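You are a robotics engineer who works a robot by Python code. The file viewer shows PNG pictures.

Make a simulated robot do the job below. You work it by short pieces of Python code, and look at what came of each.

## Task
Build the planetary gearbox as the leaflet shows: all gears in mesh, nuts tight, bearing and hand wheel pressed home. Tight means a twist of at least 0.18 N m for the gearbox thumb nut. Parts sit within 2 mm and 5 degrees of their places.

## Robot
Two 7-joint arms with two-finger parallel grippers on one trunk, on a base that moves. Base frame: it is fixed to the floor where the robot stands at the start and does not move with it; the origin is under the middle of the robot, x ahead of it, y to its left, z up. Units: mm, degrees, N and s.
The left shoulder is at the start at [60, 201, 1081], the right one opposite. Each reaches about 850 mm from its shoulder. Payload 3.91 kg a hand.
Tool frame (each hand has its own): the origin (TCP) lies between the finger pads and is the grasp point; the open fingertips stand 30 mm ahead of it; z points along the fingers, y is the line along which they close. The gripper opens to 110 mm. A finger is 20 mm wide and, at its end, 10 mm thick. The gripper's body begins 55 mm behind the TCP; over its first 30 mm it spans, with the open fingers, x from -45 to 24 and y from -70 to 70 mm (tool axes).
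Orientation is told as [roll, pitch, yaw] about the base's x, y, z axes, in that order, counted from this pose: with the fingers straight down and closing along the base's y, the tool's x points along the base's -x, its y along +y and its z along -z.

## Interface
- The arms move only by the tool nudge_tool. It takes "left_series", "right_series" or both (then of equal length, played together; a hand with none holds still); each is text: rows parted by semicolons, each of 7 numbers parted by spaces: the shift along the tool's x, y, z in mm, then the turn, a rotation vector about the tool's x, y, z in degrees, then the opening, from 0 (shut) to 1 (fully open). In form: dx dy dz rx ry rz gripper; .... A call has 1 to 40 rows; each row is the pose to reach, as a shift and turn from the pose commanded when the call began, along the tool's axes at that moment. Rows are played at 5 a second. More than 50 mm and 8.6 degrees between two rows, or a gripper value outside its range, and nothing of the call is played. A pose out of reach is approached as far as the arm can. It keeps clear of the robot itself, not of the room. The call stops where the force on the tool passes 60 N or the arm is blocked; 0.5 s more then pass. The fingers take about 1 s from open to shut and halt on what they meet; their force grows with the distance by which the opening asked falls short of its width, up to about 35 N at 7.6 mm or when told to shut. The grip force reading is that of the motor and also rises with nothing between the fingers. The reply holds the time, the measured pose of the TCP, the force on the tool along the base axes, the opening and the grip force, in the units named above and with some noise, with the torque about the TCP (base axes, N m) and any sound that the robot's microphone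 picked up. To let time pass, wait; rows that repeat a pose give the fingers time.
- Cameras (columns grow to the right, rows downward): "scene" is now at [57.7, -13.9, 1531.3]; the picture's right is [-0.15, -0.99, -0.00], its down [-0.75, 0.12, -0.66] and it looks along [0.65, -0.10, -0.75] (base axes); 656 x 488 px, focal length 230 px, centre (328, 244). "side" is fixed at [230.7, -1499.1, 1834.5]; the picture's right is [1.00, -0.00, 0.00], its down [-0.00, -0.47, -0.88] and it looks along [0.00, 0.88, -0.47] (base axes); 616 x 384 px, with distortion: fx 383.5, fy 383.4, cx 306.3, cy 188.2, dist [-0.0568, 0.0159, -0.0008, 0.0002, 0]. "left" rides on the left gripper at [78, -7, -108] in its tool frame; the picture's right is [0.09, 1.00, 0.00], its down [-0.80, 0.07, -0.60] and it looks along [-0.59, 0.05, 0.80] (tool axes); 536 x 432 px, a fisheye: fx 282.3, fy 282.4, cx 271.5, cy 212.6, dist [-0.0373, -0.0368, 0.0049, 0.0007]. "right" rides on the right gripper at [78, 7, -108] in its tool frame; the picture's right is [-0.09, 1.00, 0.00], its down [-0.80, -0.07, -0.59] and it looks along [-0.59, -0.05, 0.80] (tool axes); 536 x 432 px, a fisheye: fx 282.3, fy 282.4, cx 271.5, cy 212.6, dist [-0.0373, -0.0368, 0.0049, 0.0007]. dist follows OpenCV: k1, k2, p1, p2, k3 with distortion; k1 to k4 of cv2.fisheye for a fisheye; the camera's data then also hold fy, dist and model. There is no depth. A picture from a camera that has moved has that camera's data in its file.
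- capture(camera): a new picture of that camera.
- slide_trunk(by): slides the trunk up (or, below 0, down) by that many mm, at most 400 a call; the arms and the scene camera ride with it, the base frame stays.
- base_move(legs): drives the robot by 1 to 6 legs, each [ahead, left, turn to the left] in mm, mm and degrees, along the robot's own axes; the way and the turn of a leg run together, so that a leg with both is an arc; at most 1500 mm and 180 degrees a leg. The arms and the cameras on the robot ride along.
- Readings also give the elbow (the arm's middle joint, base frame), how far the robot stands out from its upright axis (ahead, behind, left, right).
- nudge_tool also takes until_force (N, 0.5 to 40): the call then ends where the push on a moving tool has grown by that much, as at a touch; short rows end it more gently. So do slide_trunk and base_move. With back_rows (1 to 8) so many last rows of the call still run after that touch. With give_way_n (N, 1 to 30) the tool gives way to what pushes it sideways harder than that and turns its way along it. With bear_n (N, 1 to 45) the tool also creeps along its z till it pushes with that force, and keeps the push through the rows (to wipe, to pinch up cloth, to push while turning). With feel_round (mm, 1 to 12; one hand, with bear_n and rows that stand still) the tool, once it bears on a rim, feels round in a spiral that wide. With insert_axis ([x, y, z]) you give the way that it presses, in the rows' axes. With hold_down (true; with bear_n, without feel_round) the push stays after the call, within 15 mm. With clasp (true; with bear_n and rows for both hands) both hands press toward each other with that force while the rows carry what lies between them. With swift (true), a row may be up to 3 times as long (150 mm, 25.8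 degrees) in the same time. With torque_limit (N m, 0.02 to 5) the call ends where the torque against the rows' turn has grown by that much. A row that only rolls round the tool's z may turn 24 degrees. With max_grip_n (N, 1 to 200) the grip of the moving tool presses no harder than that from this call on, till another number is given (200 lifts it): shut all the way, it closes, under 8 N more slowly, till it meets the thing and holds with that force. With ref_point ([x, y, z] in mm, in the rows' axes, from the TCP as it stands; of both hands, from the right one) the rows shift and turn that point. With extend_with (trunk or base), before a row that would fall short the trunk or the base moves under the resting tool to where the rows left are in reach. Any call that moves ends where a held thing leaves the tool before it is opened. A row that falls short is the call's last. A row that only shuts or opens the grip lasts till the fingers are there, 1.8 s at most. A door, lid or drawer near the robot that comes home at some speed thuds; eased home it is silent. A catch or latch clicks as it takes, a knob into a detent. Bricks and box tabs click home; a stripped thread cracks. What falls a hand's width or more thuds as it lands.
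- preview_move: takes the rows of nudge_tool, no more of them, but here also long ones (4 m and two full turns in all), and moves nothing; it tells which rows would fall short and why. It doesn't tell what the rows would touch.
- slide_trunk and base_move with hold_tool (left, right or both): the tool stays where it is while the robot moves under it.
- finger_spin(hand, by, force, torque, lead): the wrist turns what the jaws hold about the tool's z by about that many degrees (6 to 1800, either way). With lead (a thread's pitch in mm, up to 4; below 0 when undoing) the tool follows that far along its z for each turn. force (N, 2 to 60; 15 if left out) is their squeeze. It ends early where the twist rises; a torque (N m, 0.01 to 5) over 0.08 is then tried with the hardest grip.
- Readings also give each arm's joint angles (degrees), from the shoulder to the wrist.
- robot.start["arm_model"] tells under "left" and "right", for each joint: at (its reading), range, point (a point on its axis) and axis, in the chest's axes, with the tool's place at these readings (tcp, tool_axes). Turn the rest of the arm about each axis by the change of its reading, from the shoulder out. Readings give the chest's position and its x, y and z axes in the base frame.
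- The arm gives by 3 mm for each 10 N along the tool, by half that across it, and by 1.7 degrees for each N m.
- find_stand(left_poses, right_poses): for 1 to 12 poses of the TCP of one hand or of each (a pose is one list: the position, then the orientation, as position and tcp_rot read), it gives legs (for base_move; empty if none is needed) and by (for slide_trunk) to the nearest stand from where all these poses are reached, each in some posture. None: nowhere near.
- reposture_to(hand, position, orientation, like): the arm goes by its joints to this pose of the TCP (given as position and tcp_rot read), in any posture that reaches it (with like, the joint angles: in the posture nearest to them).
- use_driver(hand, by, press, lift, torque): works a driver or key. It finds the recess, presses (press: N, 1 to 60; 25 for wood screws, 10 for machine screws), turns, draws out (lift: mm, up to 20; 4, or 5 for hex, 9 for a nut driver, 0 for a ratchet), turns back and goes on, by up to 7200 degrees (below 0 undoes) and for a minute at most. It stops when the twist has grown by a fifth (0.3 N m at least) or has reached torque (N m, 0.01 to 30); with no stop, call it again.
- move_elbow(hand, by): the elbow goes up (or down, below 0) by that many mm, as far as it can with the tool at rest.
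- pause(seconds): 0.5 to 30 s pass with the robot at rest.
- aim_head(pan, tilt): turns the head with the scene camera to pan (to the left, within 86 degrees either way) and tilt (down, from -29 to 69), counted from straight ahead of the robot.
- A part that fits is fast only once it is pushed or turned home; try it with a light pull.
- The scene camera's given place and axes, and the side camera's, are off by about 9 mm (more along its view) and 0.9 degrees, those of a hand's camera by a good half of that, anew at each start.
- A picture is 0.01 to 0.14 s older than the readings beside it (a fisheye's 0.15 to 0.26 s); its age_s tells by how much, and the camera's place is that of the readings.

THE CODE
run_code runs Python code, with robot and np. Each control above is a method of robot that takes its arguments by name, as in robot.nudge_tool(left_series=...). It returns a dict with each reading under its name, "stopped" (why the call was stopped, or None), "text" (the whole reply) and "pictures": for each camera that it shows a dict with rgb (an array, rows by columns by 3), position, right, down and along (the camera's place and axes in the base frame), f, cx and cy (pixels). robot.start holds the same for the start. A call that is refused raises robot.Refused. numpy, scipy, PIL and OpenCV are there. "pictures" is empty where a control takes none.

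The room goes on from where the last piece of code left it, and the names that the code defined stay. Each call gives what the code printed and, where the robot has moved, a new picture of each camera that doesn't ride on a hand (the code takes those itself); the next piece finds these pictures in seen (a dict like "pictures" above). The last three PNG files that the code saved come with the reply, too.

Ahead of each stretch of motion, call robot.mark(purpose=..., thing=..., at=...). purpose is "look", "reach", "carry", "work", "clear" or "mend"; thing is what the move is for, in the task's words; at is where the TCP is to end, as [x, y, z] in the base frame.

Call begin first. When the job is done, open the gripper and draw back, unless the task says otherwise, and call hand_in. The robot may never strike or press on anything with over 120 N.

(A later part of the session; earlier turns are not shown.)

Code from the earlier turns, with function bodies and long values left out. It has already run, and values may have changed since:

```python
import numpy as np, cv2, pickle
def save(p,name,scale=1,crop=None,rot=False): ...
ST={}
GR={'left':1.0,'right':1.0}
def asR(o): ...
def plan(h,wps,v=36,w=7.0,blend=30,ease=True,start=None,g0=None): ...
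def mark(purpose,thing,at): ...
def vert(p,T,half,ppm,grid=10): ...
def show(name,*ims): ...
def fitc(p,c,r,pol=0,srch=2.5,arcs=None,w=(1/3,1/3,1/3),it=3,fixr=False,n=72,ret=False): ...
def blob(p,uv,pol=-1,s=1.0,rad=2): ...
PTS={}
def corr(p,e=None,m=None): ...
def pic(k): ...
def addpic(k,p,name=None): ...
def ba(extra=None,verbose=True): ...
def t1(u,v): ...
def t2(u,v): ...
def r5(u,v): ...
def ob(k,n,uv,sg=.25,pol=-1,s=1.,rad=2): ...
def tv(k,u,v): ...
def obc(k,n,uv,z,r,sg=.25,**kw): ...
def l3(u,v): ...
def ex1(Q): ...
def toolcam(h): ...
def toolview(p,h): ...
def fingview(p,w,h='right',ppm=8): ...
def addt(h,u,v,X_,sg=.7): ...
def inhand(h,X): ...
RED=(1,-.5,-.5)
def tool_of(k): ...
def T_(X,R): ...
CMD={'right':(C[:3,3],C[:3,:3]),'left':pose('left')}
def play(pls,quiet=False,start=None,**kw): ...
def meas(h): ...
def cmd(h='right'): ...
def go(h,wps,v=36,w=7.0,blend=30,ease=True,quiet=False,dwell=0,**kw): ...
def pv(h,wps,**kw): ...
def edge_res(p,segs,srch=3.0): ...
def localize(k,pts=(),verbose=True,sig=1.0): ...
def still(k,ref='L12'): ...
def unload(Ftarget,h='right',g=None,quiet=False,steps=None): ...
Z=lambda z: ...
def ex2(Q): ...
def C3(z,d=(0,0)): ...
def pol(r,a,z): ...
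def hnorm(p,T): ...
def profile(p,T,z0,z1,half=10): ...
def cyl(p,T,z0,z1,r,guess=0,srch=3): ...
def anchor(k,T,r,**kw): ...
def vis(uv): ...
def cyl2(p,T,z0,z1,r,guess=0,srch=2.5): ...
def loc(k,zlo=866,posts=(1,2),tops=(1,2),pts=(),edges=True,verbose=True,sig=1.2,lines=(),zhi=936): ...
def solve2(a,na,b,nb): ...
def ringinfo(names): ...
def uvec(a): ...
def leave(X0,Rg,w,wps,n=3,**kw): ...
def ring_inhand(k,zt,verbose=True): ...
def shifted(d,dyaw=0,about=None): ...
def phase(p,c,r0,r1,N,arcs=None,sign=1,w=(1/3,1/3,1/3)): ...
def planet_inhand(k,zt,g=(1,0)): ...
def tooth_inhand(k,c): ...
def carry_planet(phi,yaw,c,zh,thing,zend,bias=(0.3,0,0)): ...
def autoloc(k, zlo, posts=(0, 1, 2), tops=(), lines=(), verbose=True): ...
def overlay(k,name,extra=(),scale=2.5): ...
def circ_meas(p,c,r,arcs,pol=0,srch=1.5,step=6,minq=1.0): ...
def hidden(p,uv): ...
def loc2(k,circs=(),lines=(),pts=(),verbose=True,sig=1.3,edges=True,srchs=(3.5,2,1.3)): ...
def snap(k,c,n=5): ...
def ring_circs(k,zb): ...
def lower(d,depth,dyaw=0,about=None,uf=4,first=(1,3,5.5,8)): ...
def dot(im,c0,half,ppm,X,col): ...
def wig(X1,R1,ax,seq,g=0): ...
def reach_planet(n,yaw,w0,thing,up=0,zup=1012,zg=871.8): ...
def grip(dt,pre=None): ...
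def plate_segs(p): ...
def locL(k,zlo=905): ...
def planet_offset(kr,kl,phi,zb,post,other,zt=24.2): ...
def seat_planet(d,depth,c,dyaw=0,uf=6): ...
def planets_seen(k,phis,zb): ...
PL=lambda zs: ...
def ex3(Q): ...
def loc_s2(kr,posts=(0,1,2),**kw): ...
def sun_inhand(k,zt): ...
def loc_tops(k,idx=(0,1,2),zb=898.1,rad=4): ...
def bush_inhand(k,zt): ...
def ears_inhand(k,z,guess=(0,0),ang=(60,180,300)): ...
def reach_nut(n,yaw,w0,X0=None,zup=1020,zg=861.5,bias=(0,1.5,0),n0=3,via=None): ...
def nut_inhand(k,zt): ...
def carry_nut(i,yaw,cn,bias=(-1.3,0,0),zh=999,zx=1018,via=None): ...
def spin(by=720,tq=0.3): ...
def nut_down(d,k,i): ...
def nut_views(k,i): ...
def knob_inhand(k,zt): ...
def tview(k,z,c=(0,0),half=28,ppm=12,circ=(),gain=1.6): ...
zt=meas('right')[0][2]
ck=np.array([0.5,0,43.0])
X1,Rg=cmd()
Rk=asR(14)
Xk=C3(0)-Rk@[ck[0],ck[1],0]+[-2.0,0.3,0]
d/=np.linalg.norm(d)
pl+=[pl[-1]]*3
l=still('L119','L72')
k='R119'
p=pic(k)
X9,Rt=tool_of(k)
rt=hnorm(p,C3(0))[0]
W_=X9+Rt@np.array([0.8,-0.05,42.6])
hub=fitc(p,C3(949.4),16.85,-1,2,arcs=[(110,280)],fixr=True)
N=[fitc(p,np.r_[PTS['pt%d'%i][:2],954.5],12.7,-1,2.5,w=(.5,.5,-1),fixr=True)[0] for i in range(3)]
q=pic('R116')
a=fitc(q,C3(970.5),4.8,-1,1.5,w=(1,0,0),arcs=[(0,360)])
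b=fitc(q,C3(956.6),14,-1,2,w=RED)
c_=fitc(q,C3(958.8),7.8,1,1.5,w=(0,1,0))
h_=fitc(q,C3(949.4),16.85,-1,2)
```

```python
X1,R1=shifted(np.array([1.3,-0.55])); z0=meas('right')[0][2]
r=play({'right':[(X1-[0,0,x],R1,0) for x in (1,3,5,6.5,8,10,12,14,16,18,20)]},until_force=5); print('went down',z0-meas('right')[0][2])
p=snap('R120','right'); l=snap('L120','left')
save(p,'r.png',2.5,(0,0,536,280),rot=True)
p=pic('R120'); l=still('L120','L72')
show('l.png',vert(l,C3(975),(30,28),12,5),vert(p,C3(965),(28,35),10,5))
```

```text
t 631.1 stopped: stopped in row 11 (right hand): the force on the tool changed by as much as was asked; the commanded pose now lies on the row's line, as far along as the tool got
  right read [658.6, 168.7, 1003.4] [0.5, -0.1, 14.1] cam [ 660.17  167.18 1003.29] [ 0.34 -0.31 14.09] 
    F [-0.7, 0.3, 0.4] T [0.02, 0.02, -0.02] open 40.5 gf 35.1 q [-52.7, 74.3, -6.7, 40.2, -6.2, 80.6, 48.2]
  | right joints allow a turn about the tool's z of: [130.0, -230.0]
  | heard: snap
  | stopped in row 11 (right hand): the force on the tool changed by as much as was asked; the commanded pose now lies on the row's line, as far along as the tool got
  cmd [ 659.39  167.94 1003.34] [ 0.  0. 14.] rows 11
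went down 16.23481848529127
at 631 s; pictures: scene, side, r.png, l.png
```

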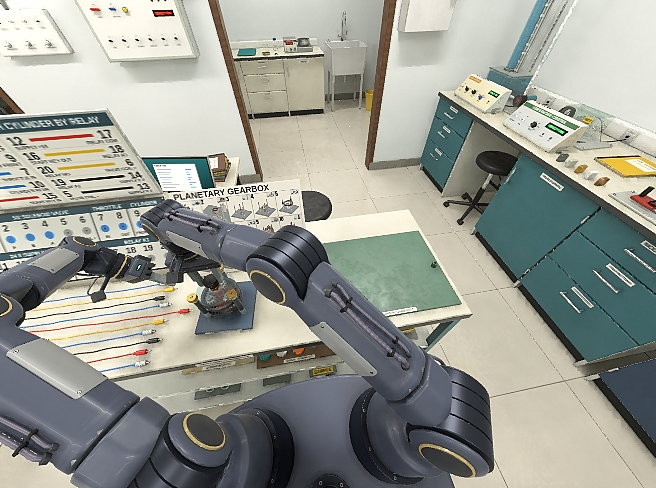

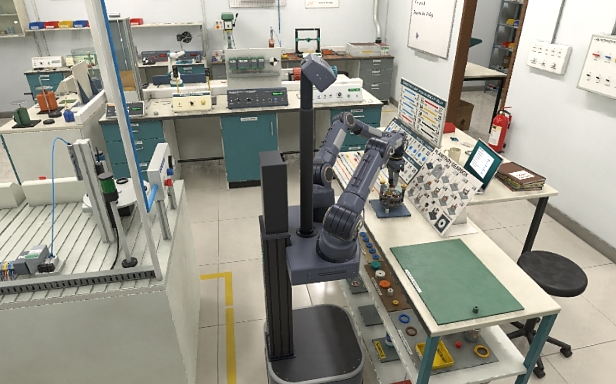

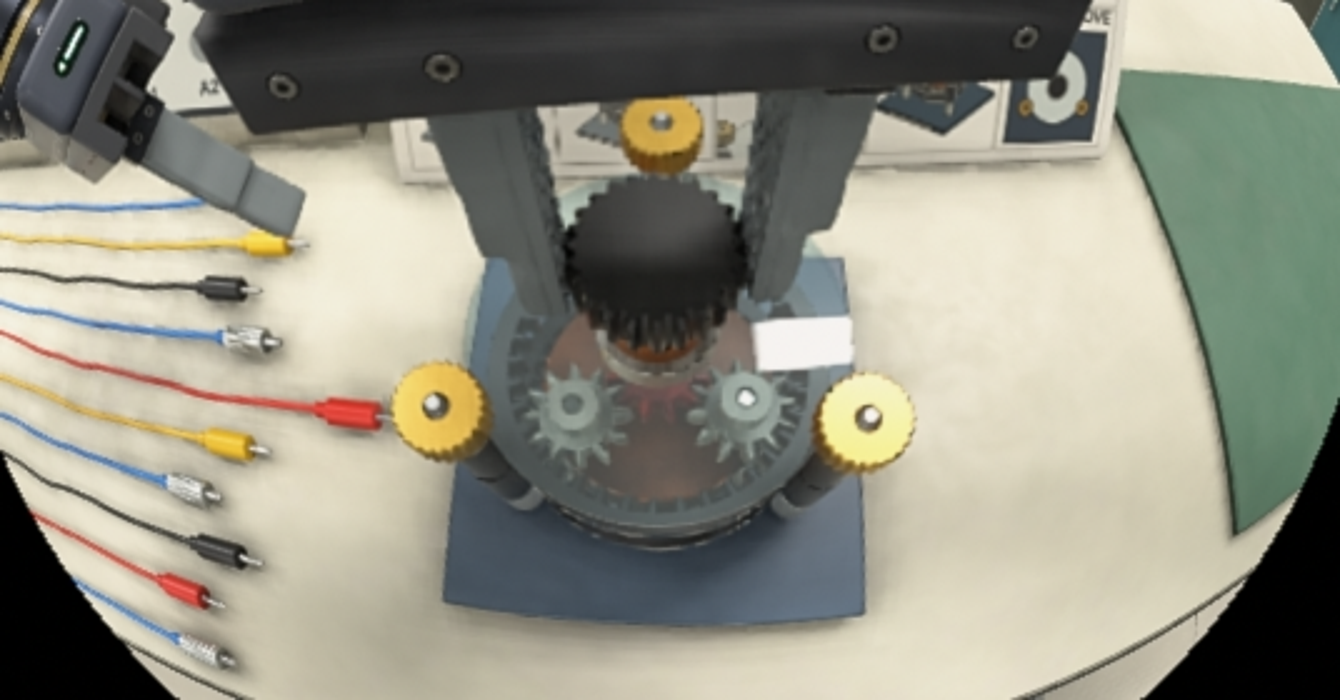

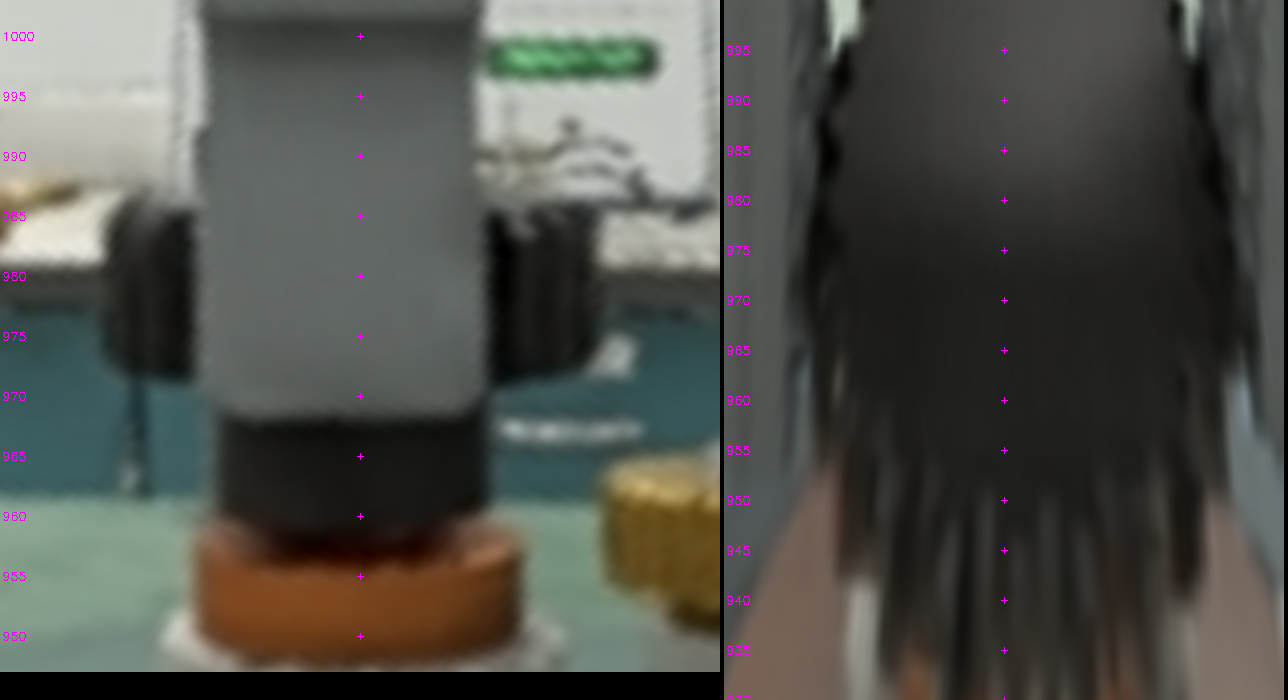

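```python
X0,Rg=cmd(); mark('work','hand wheel',meas('right')[0]-[0,0,1.6])
r=play({'right':[(X0,Rg,0)]*14},bear_n=45)
p=snap('R121','right'); l=snap('L121','left')
save(p,'r.png',2.5,(0,0,536,280),rot=True)
l=still('L121','L72')
show('l.png',vert(still('L120','L72'),C3(965),(30,28),12,5),vert(l,C3(965),(30,28),12,5))
show('t.png',tview('R120',17.3,(0.8,0),circ=(20.5,)),tview('R121',17.3,(0.8,0),circ=(20.5,)))
```

```text
t 634.2 stopped: None
  right read [659.0, 168.5, 989.7] [0.8, -0.9, 14.1] cam [659.58 168.65 991.66] [ 0.49 -0.95 14.03] 
    F [-1.7, -4.0, 42.6] T [-0.18, 0.05, 0.0] open 40.5 gf 34.9 q [-52.5, 75.3, -6.8, 40.8, -6.4, 78.4, 48.3]
  | left_mean force: [0.02, -0.06, 0.04]
  | right_mean force: [-2.1, -2.47, 33.88]
  | right joints allow a turn about the tool's z of: [140.0, -230.0]
  cmd [659.39 167.94 990.68] [ 0.  0. 14.] rows 14
at 634 s; pictures: scene, side, r.png, l.png, t.png
```

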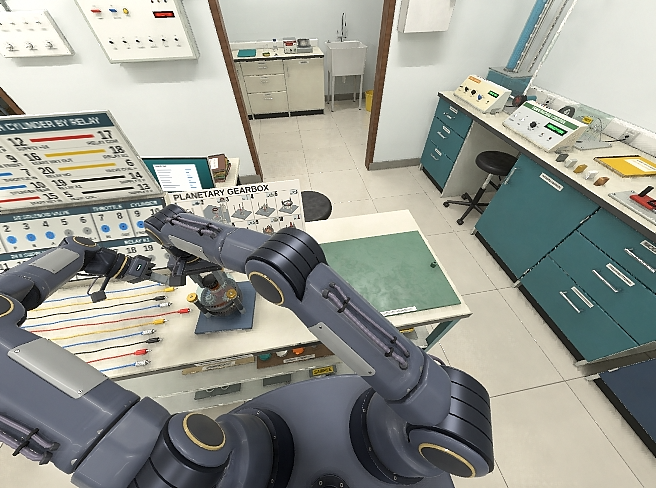

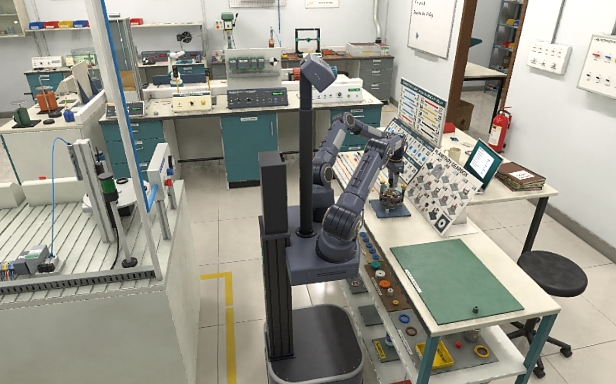

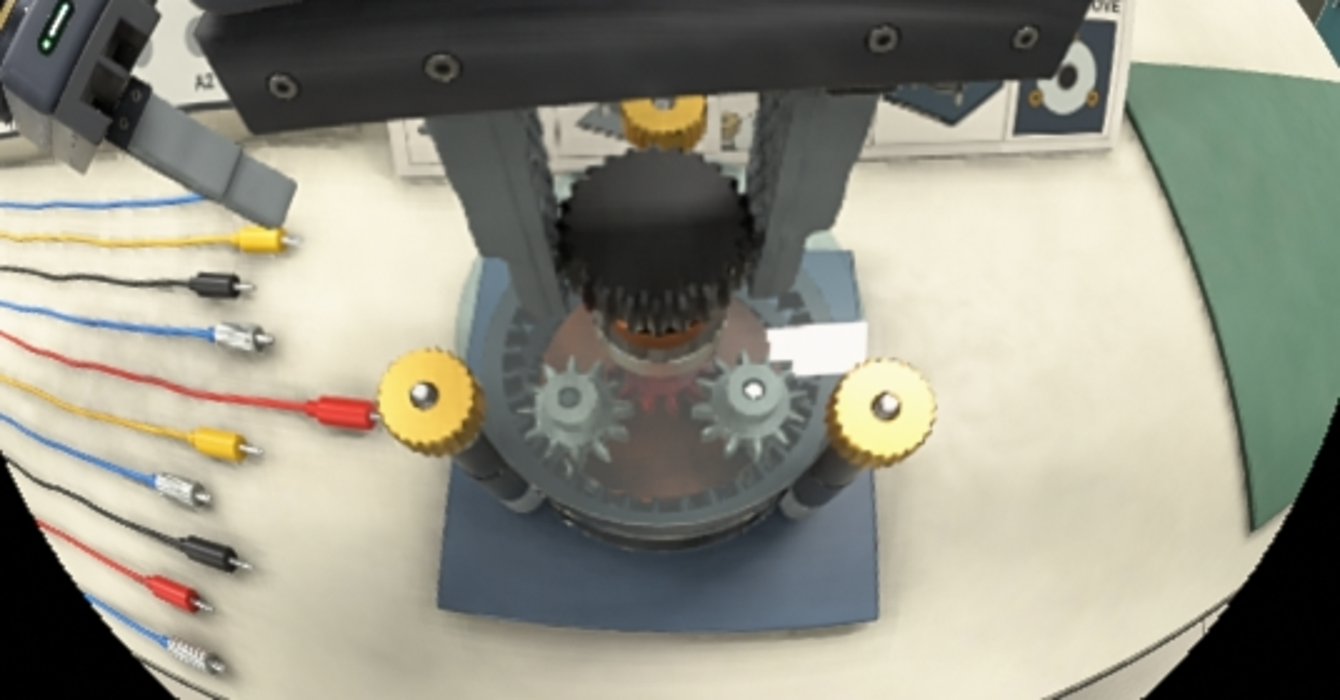

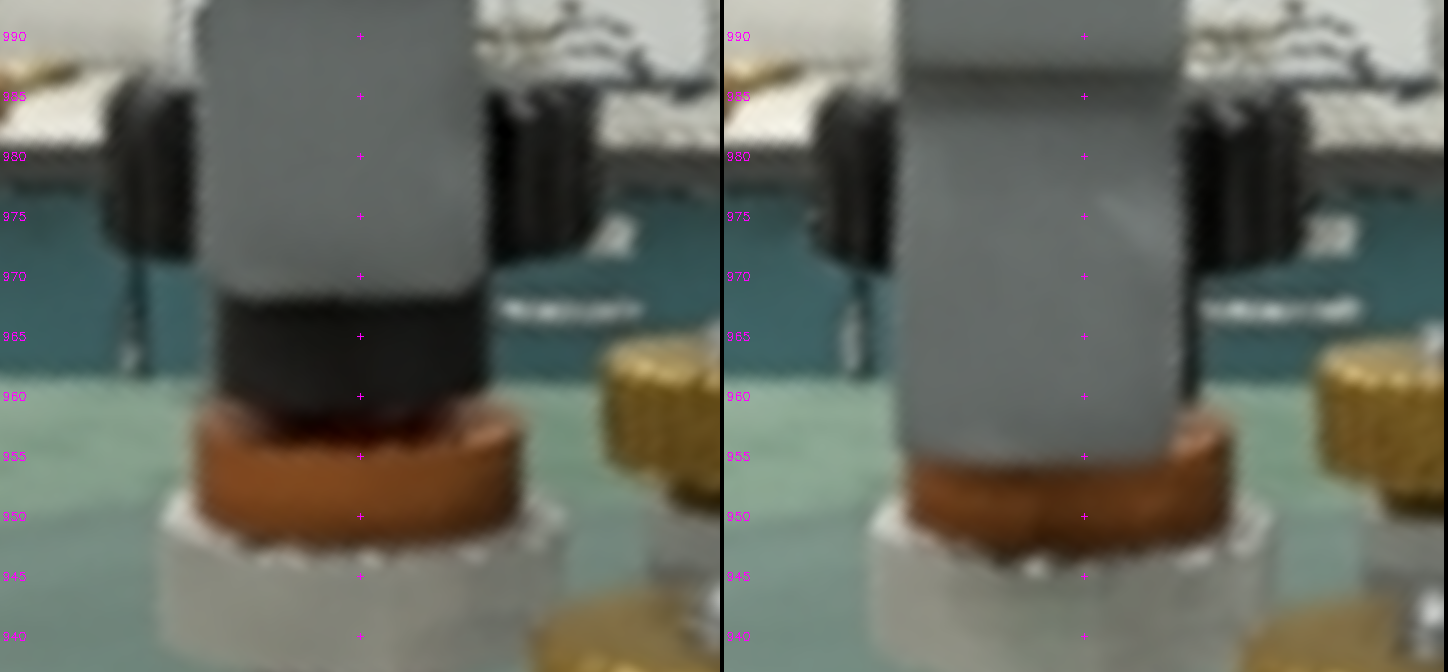

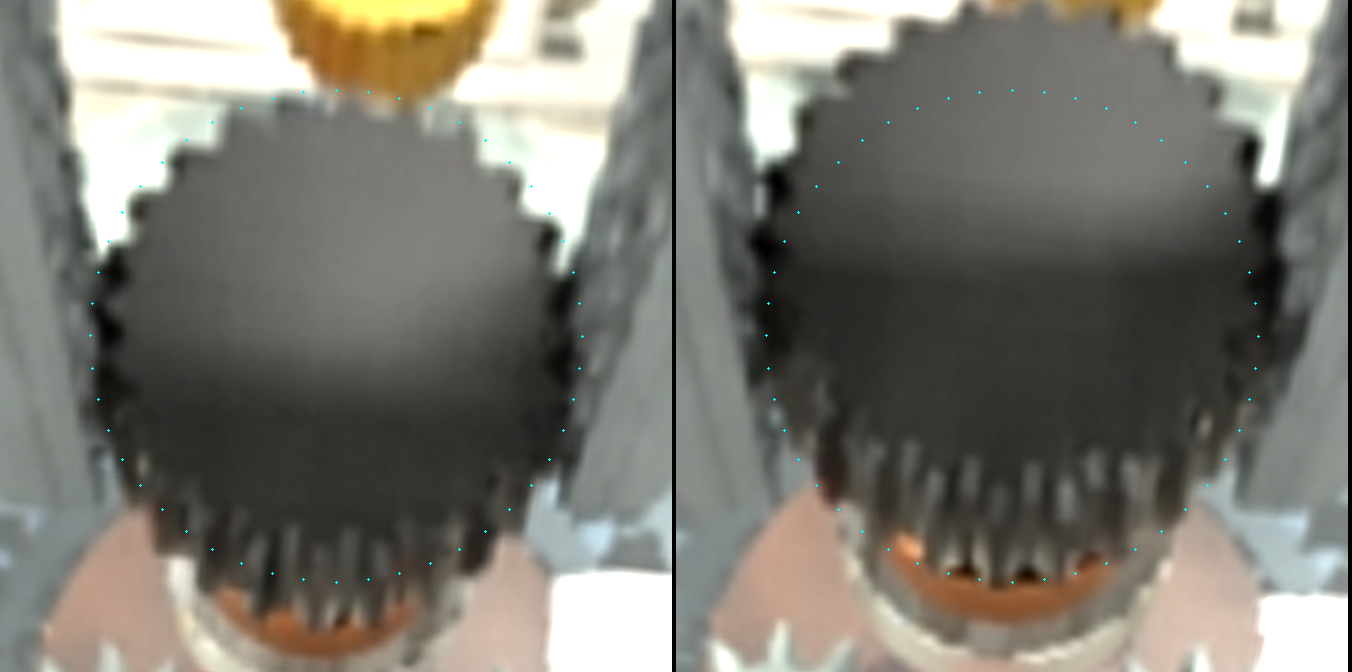

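```python
X0,Rg=cmd(); zA=meas('right')[0][2]; d=17.0; X0=X0.copy(); X0[2]=zA+1.0-d; CMD['right']=(X0.copy(),Rg)
mark('work','hand wheel',np.r_[X0[:2],zA+3])
r=play({'right':[(X0+[0,0,x],Rg,0) for x in (6,12,16,18,19,19,19,19)]})
p=snap('R122','right'); l=snap('L122','left')
save(p,'r.png',2.5,(0,0,536,280),rot=True)
l=still('L122','L72')
show('l.png',vert(still('L120','L72'),C3(942),(35,50),9,5),vert(l,C3(942),(35,50),9,5))
print(meas('right')[0])
```

```text
t 635.9 stopped: None
  right read [659.1, 168.6, 989.8] [0.4, -0.7, 14.1] cam [660.37 168.3  991.18] [ 0.21 -0.66 14.03] 
    F [-0.6, 0.6, 7.3] T [0.08, -0.09, -0.01] open 40.5 gf 34.7 q [-52.7, 75.0, -6.9, 41.2, -6.4, 78.7, 48.5]
  | left_mean force: [-0.29, -0.15, -0.02]
  | right_mean force: [0.51, 0.51, 7.53]
  | right joints allow a turn about the tool's z of: [130.0, -230.0]
  cmd [659.39 167.94 993.68] [ 0.  0. 14.] rows 8
[659.74 168.45 990.49]
at 636 s; pictures: scene, side, r.png, l.png
```

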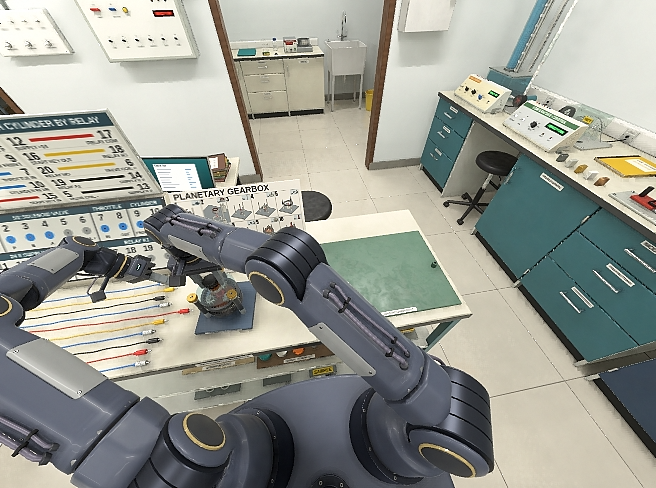

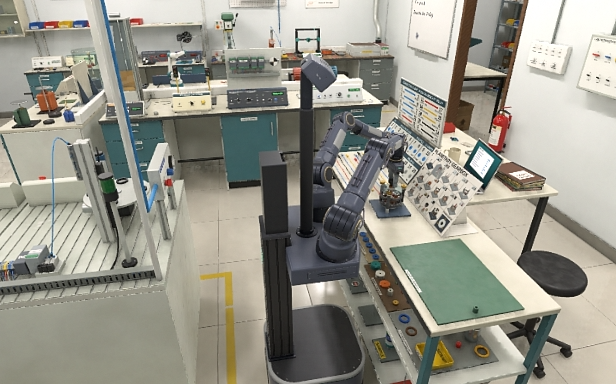

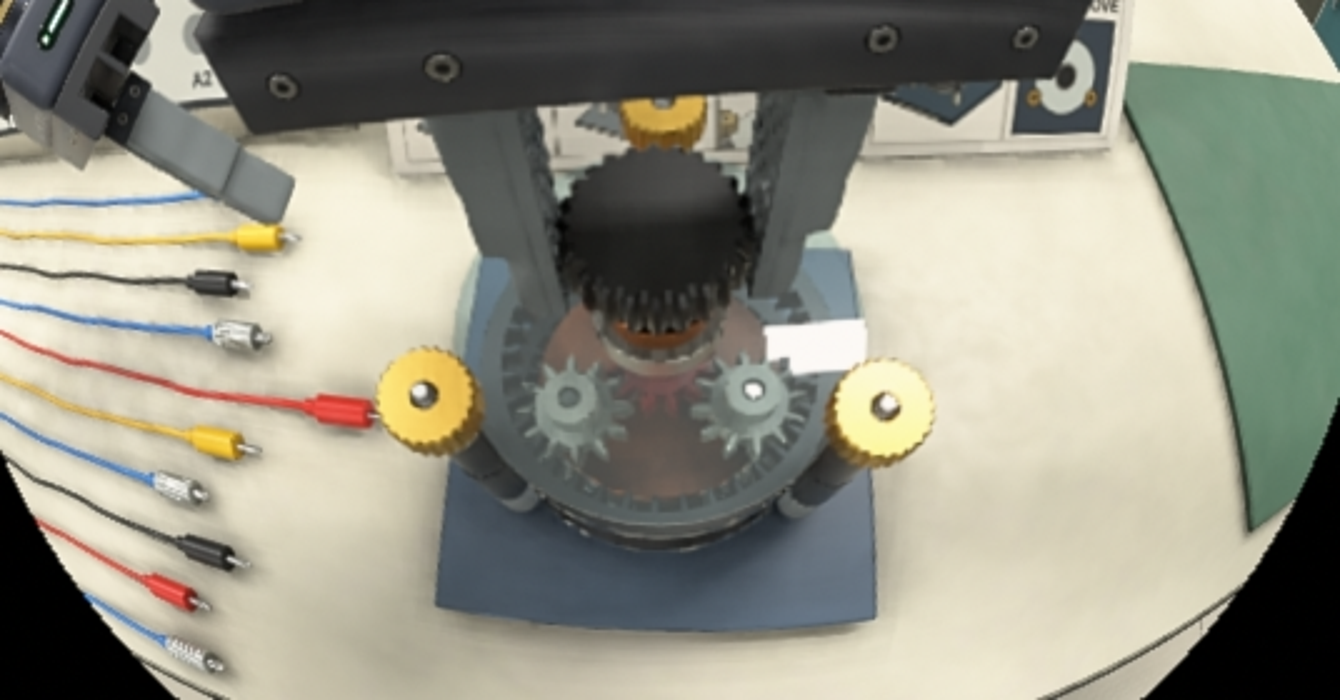

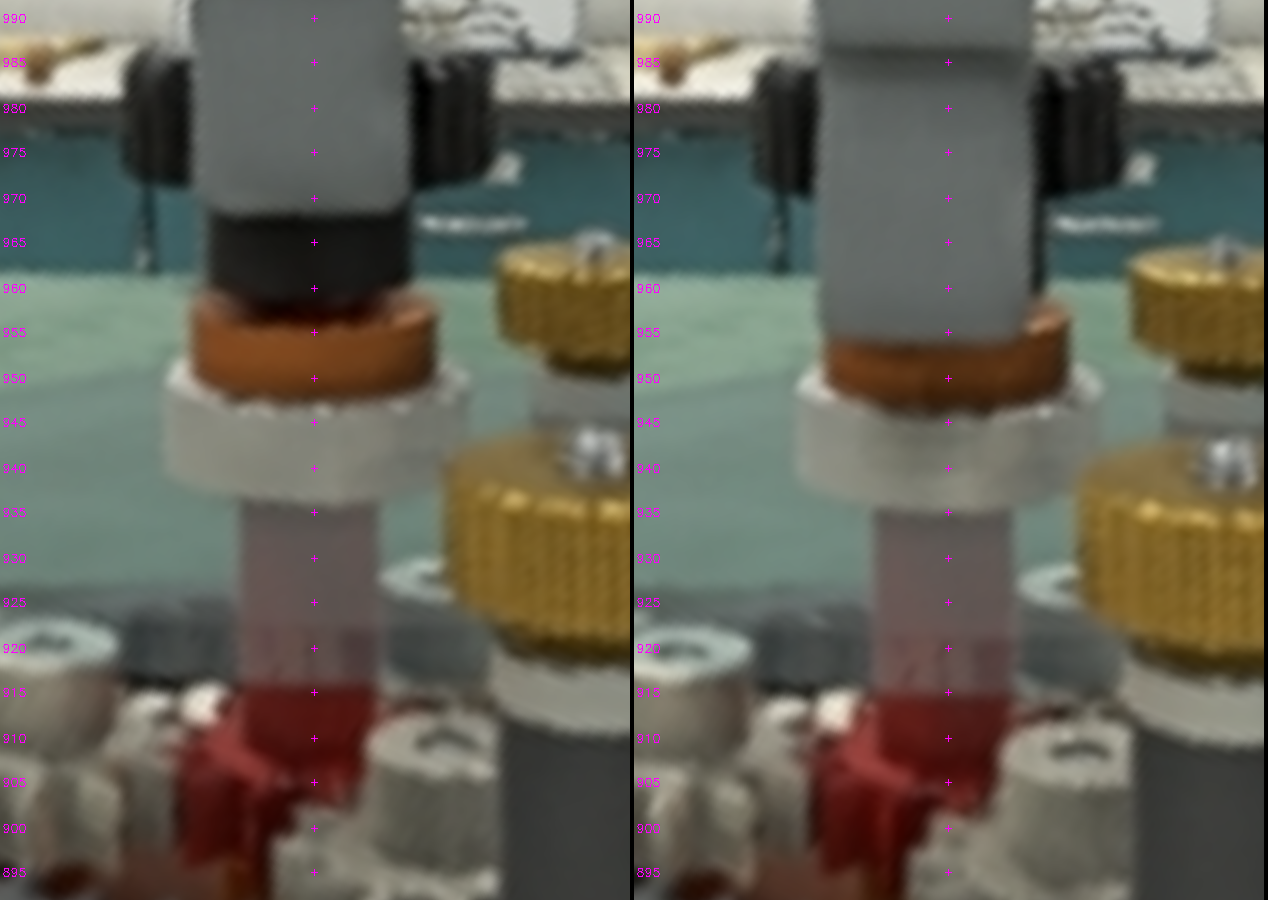

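```python
X0,Rg=cmd()
r=play({'right':[(X0+[0,0,x],Rg,0) for x in (2.5,5,5,5,5,5)]})
p=snap('R123','right'); l=snap('L123','left')
l=still('L123','L72')
show('l.png',vert(still('L122','L72'),C3(942),(35,50),9,5),vert(l,C3(942),(35,50),9,5))
print(meas('right')[0])
```

```text
t 637.4 stopped: None
  right read [660.5, 168.9, 989.9] [0.3, -0.2, 13.9] cam [659.61 167.24 990.25] [ 0.08 -0.26 14.07] 
    F [-1.1, 1.7, -1.4] T [0.13, 0.01, -0.01] open 40.5 gf 35.2 q [-52.5, 75.0, -6.8, 41.0, -6.3, 79.2, 48.3]
  | left_mean force: [0.17, 0.06, -0.26]
  | right_mean force: [-0.74, 0.99, -0.85]
  | right joints allow a turn about the tool's z of: [130.0, -230.0]
  cmd [659.39 167.94 998.68] [ 0.  0. 14.] rows 6
[660.05 168.07 990.08]
at 637 s; pictures: scene, side, l.png
```

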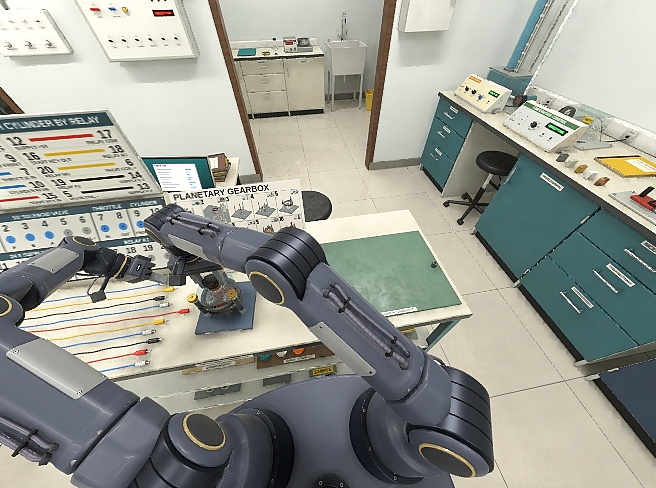

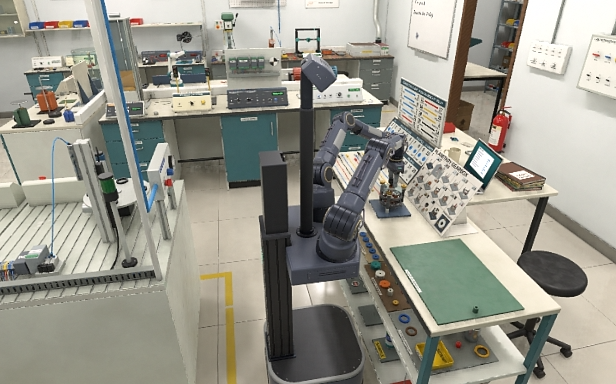

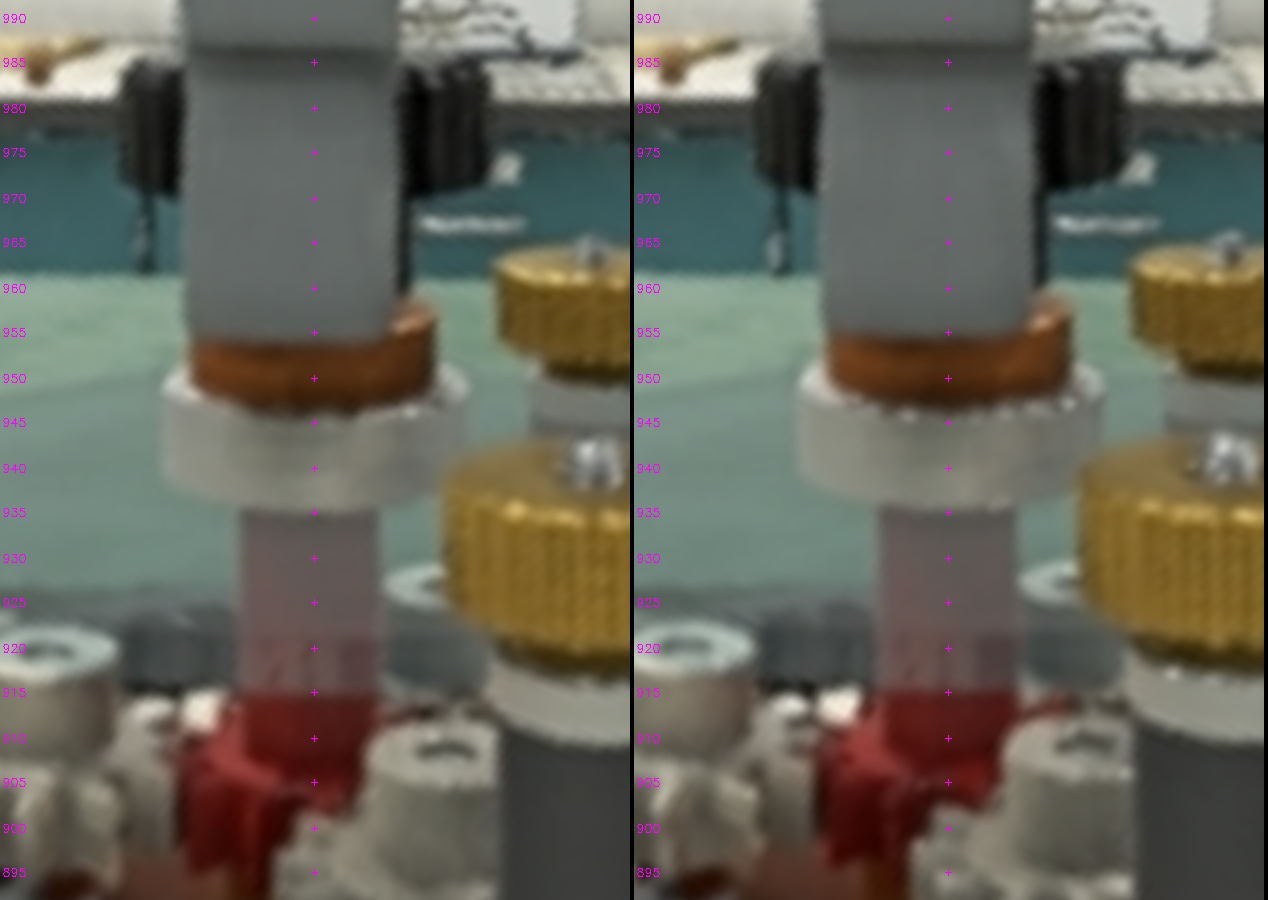

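```python
X0,Rg=cmd()
r=play({'right':[(X0+[0,0,x],Rg,0) for x in (2.2,2.2,2.2,2.2,2.2)]})
p=snap('R124','right'); l=snap('L124','left')
l=still('L124','L72')
show('l.png',vert(still('L123','L72'),C3(942),(35,50),9,5),vert(l,C3(942),(35,50),9,5))
print(meas('right')[0])
```

```text
t 638.5 stopped: None
  right read [660.2, 168.8, 992.4] [0.3, -0.2, 13.9] cam [662.03 167.58 992.59] [ 0.07 -0.22 14.06] 
    F [0.1, 1.0, -1.0] T [0.11, 0.01, -0.01] open 40.5 gf 35.0 q [-52.6, 74.8, -6.8, 40.9, -6.3, 79.4, 48.3]
  | left_mean force: [0.11, 0.12, 0.12]
  | right_mean force: [-0.31, 1.42, -1.22]
  | right joints allow a turn about the tool's z of: [130.0, -230.0]
  cmd [ 659.39  167.94 1000.88] [ 0.  0. 14.] rows 5
[661.11 168.19 992.49]
at 639 s; pictures: scene, side, l.png
```

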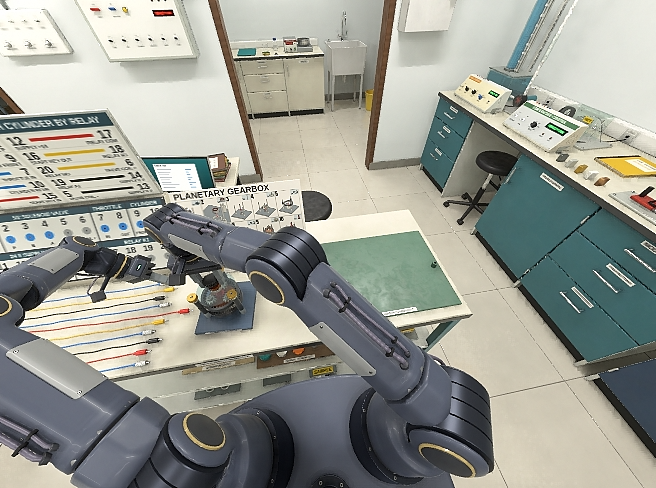

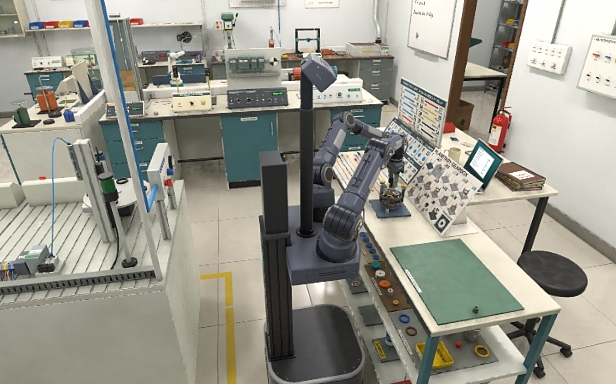

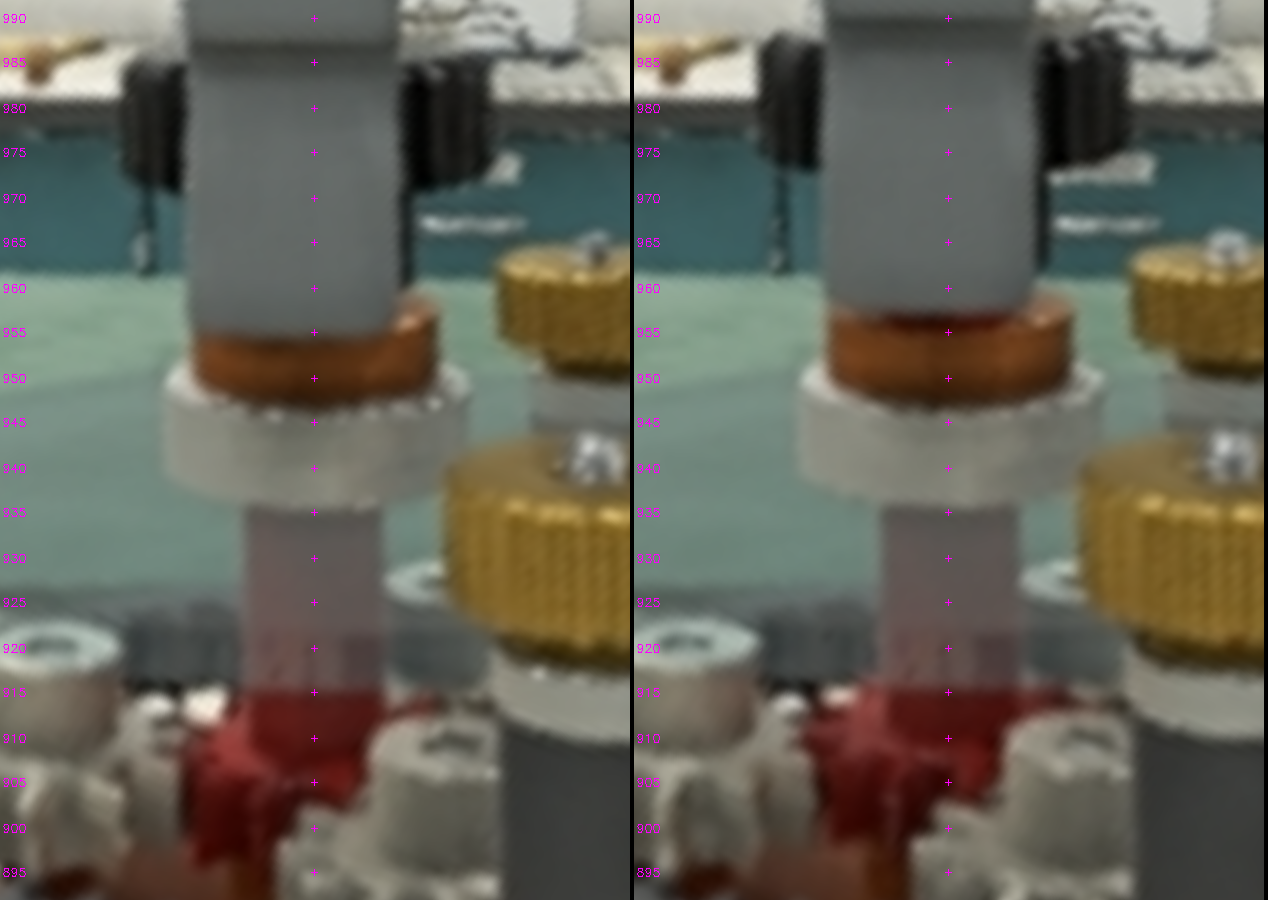

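```python
print(cmd()[0],meas('right')[0],GR,ST['time_s'])
X0,Rg=cmd(); z0=meas('right')[0][2]
mark('work','hand wheel',meas('right')[0]-[0,0,2.6])
r=play({'right':[(X0-[0,0,x],Rg,0) for x in (1.5,3,4.5,5.5,5.5,5.5,5.5)]})
print('went down',z0-meas('right')[0][2])
p=snap('R125','right'); l=snap('L125','left')
show('l.png',vert(still('L122','L72'),C3(942),(35,50),9,5),vert(still('L125','L72'),C3(942),(35,50),9,5))
```

```text
[ 659.39  167.94 1000.88] [661.11 168.19 992.49] {'left': np.float64(-5.551115123125783e-17), 'right': 0} 638.5
t 640.0 stopped: None
  right read [661.5, 169.2, 991.3] [0.3, -0.3, 13.9] cam [660.34 168.79 990.94] [ 0.07 -0.33 14.02] 
    F [-1.6, -0.7, 2.4] T [0.1, -0.04, -0.02] open 40.5 gf 35.3 q [-52.6, 75.0, -6.8, 41.1, -6.3, 79.0, 48.3]
  | left_mean force: [-0.31, -0.02, 0.1]
  | right_mean force: [-0.63, 0.85, 2.65]
  | right joints allow a turn about the tool's z of: [130.0, -230.0]
  cmd [659.39 167.94 995.38] [ 0.  0. 14.] rows 7
went down 1.3727300193975225
at 640 s; pictures: scene, side, l.png
```

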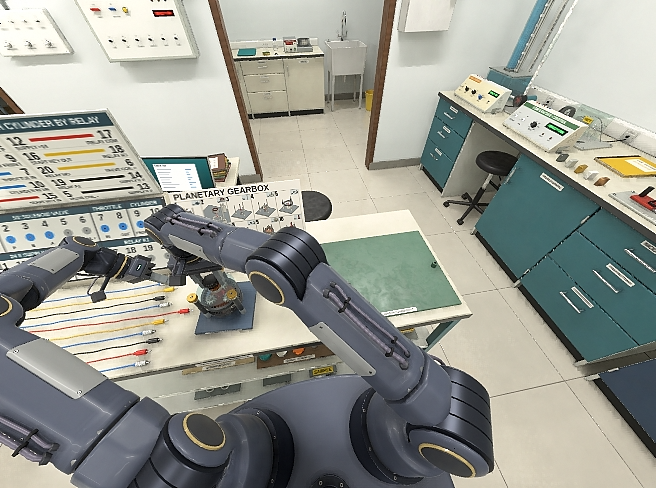

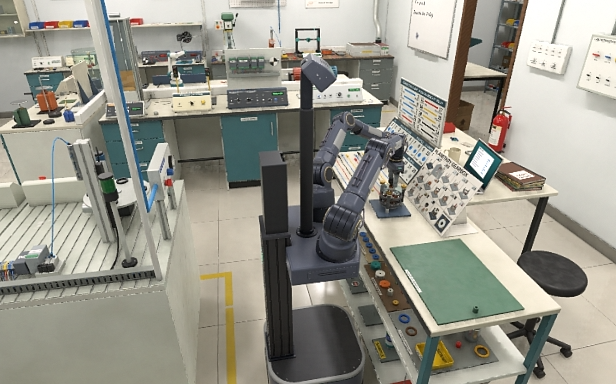

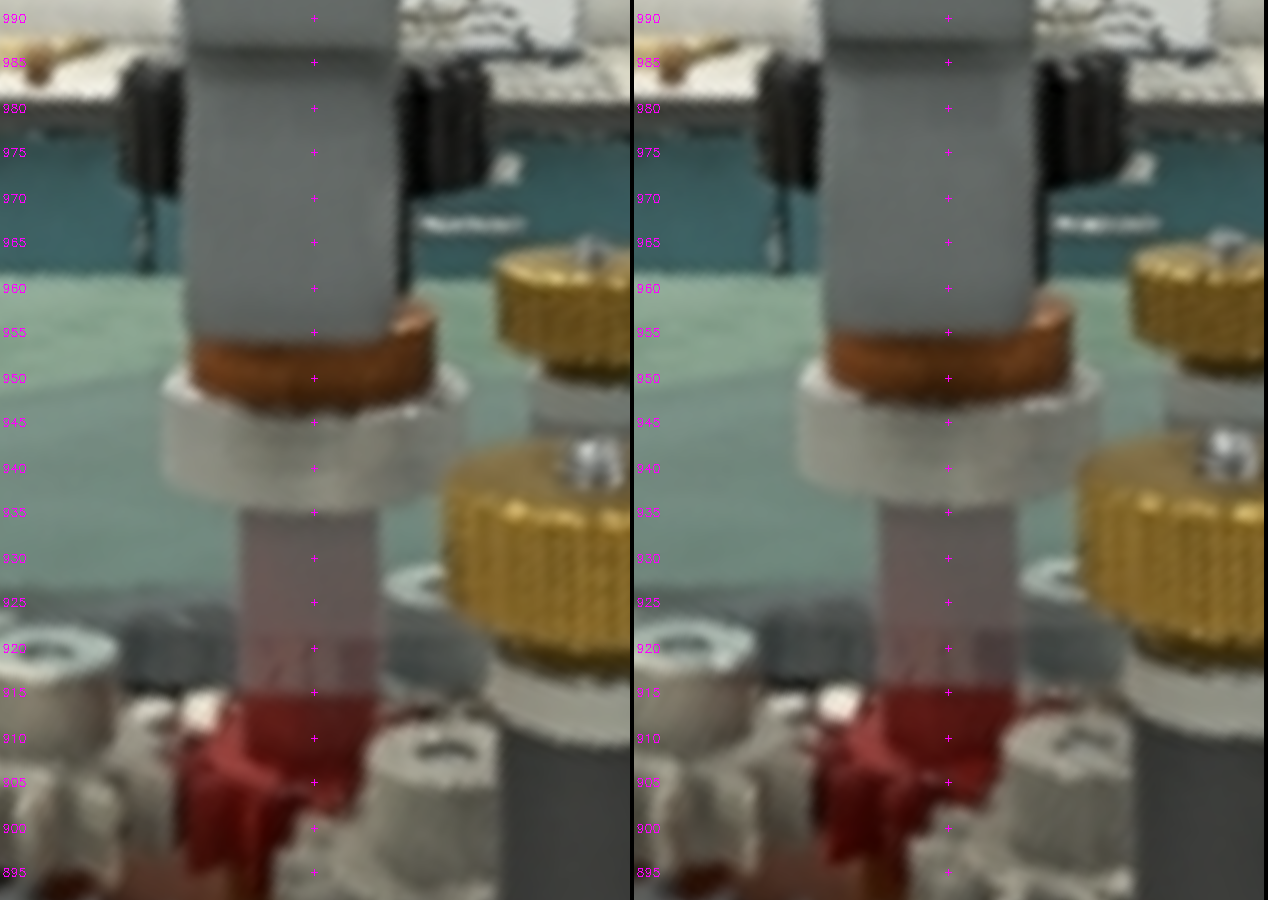

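```python
X0=meas('right')[0].copy(); Rg=cmd()[1]; X0[2]-=1.0; CMD['right']=(X0.copy(),Rg)
X1=X0+[0,0,1.0]; Xe=np.array([570,-40,1065.0])
pl=leave(X1,Rg,62,[(np.r_[X0[:2],1040],Rg,62),(np.r_[X0[:2]+[-25,-50],1060],Rg,70),(Xe,Rg,80)],n=4,v=36,blend=15); pl+=[pl[-1]]*3
print(np.array([x[0] for x in pl]))
mark('clear','hand wheel',Xe)
r=play({'right':pl})
p=snap('R126','right'); l=snap('L126','left',9); s=snap('S126','scene')
l=loc('L126',posts=(),tops=(),lines=[(PTS['pt%d'%i],z,z+10,7.6) for i in (0,1) for z in (900,918)])
show('l.png',vert(l,C3(910),(95,88),6))
save(p,'r.png',2.5,(0,0,536,280),rot=True)
show('t.png',vert(l,C3(965),(30,28),14,5))
```

```text
[[ 660.92  169.    991.12]
 [ 660.92  169.    991.12]
 [ 660.92  169.    991.12]
 [ 660.92  169.    991.12]
 [ 660.92  169.   1012.69]
 [ 656.99  161.15 1042.47]
 [ 642.14  131.43 1055.02]
 [ 627.81   99.44 1060.62]
 [ 614.05   66.24 1061.66]
 [ 600.28   33.04 1062.7 ]
 [ 586.52   -0.16 1063.75]
 [ 574.82  -28.38 1064.63]
 [ 570.    -40.   1065.  ]
 [ 570.    -40.   1065.  ]
 [ 570.    -40.   1065.  ]
 [ 570.    -40.   1065.  ]]
t 643.3 stopped: None
  right read [568.6, -41.8, 1062.4] [0.2, -0.1, 13.9] cam [ 569.92  -44.87 1063.13] [-0.1  -0.23 14.09] 
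    F [-0.2, -0.6, -0.7] T [0.0, -0.03, -0.02] open 80.0 gf 0.0 q [-56.7, 31.0, -8.9, 100.6, -9.6, 63.8, 50.2]
  | left_mean force: [-0.01, -0.08, 0.1]
  | right_mean force: [-0.44, -0.58, 0.13]
  | right joints allow a turn about the tool's z of: [150.0, -270.0]
  cmd [ 570.  -40. 1065.] [ 0.  0. 14.] rows 16
L126 err [ 0.95 -1.73  0.31 -0.09 -0.02  0.03] edges [(18, 0.15), (3, -0.17), (11, 0.12)] lines [-0.14  0.07 -0.23  0.14] pts []
at 643 s; pictures: scene, side, l.png, r.png, t.png
```

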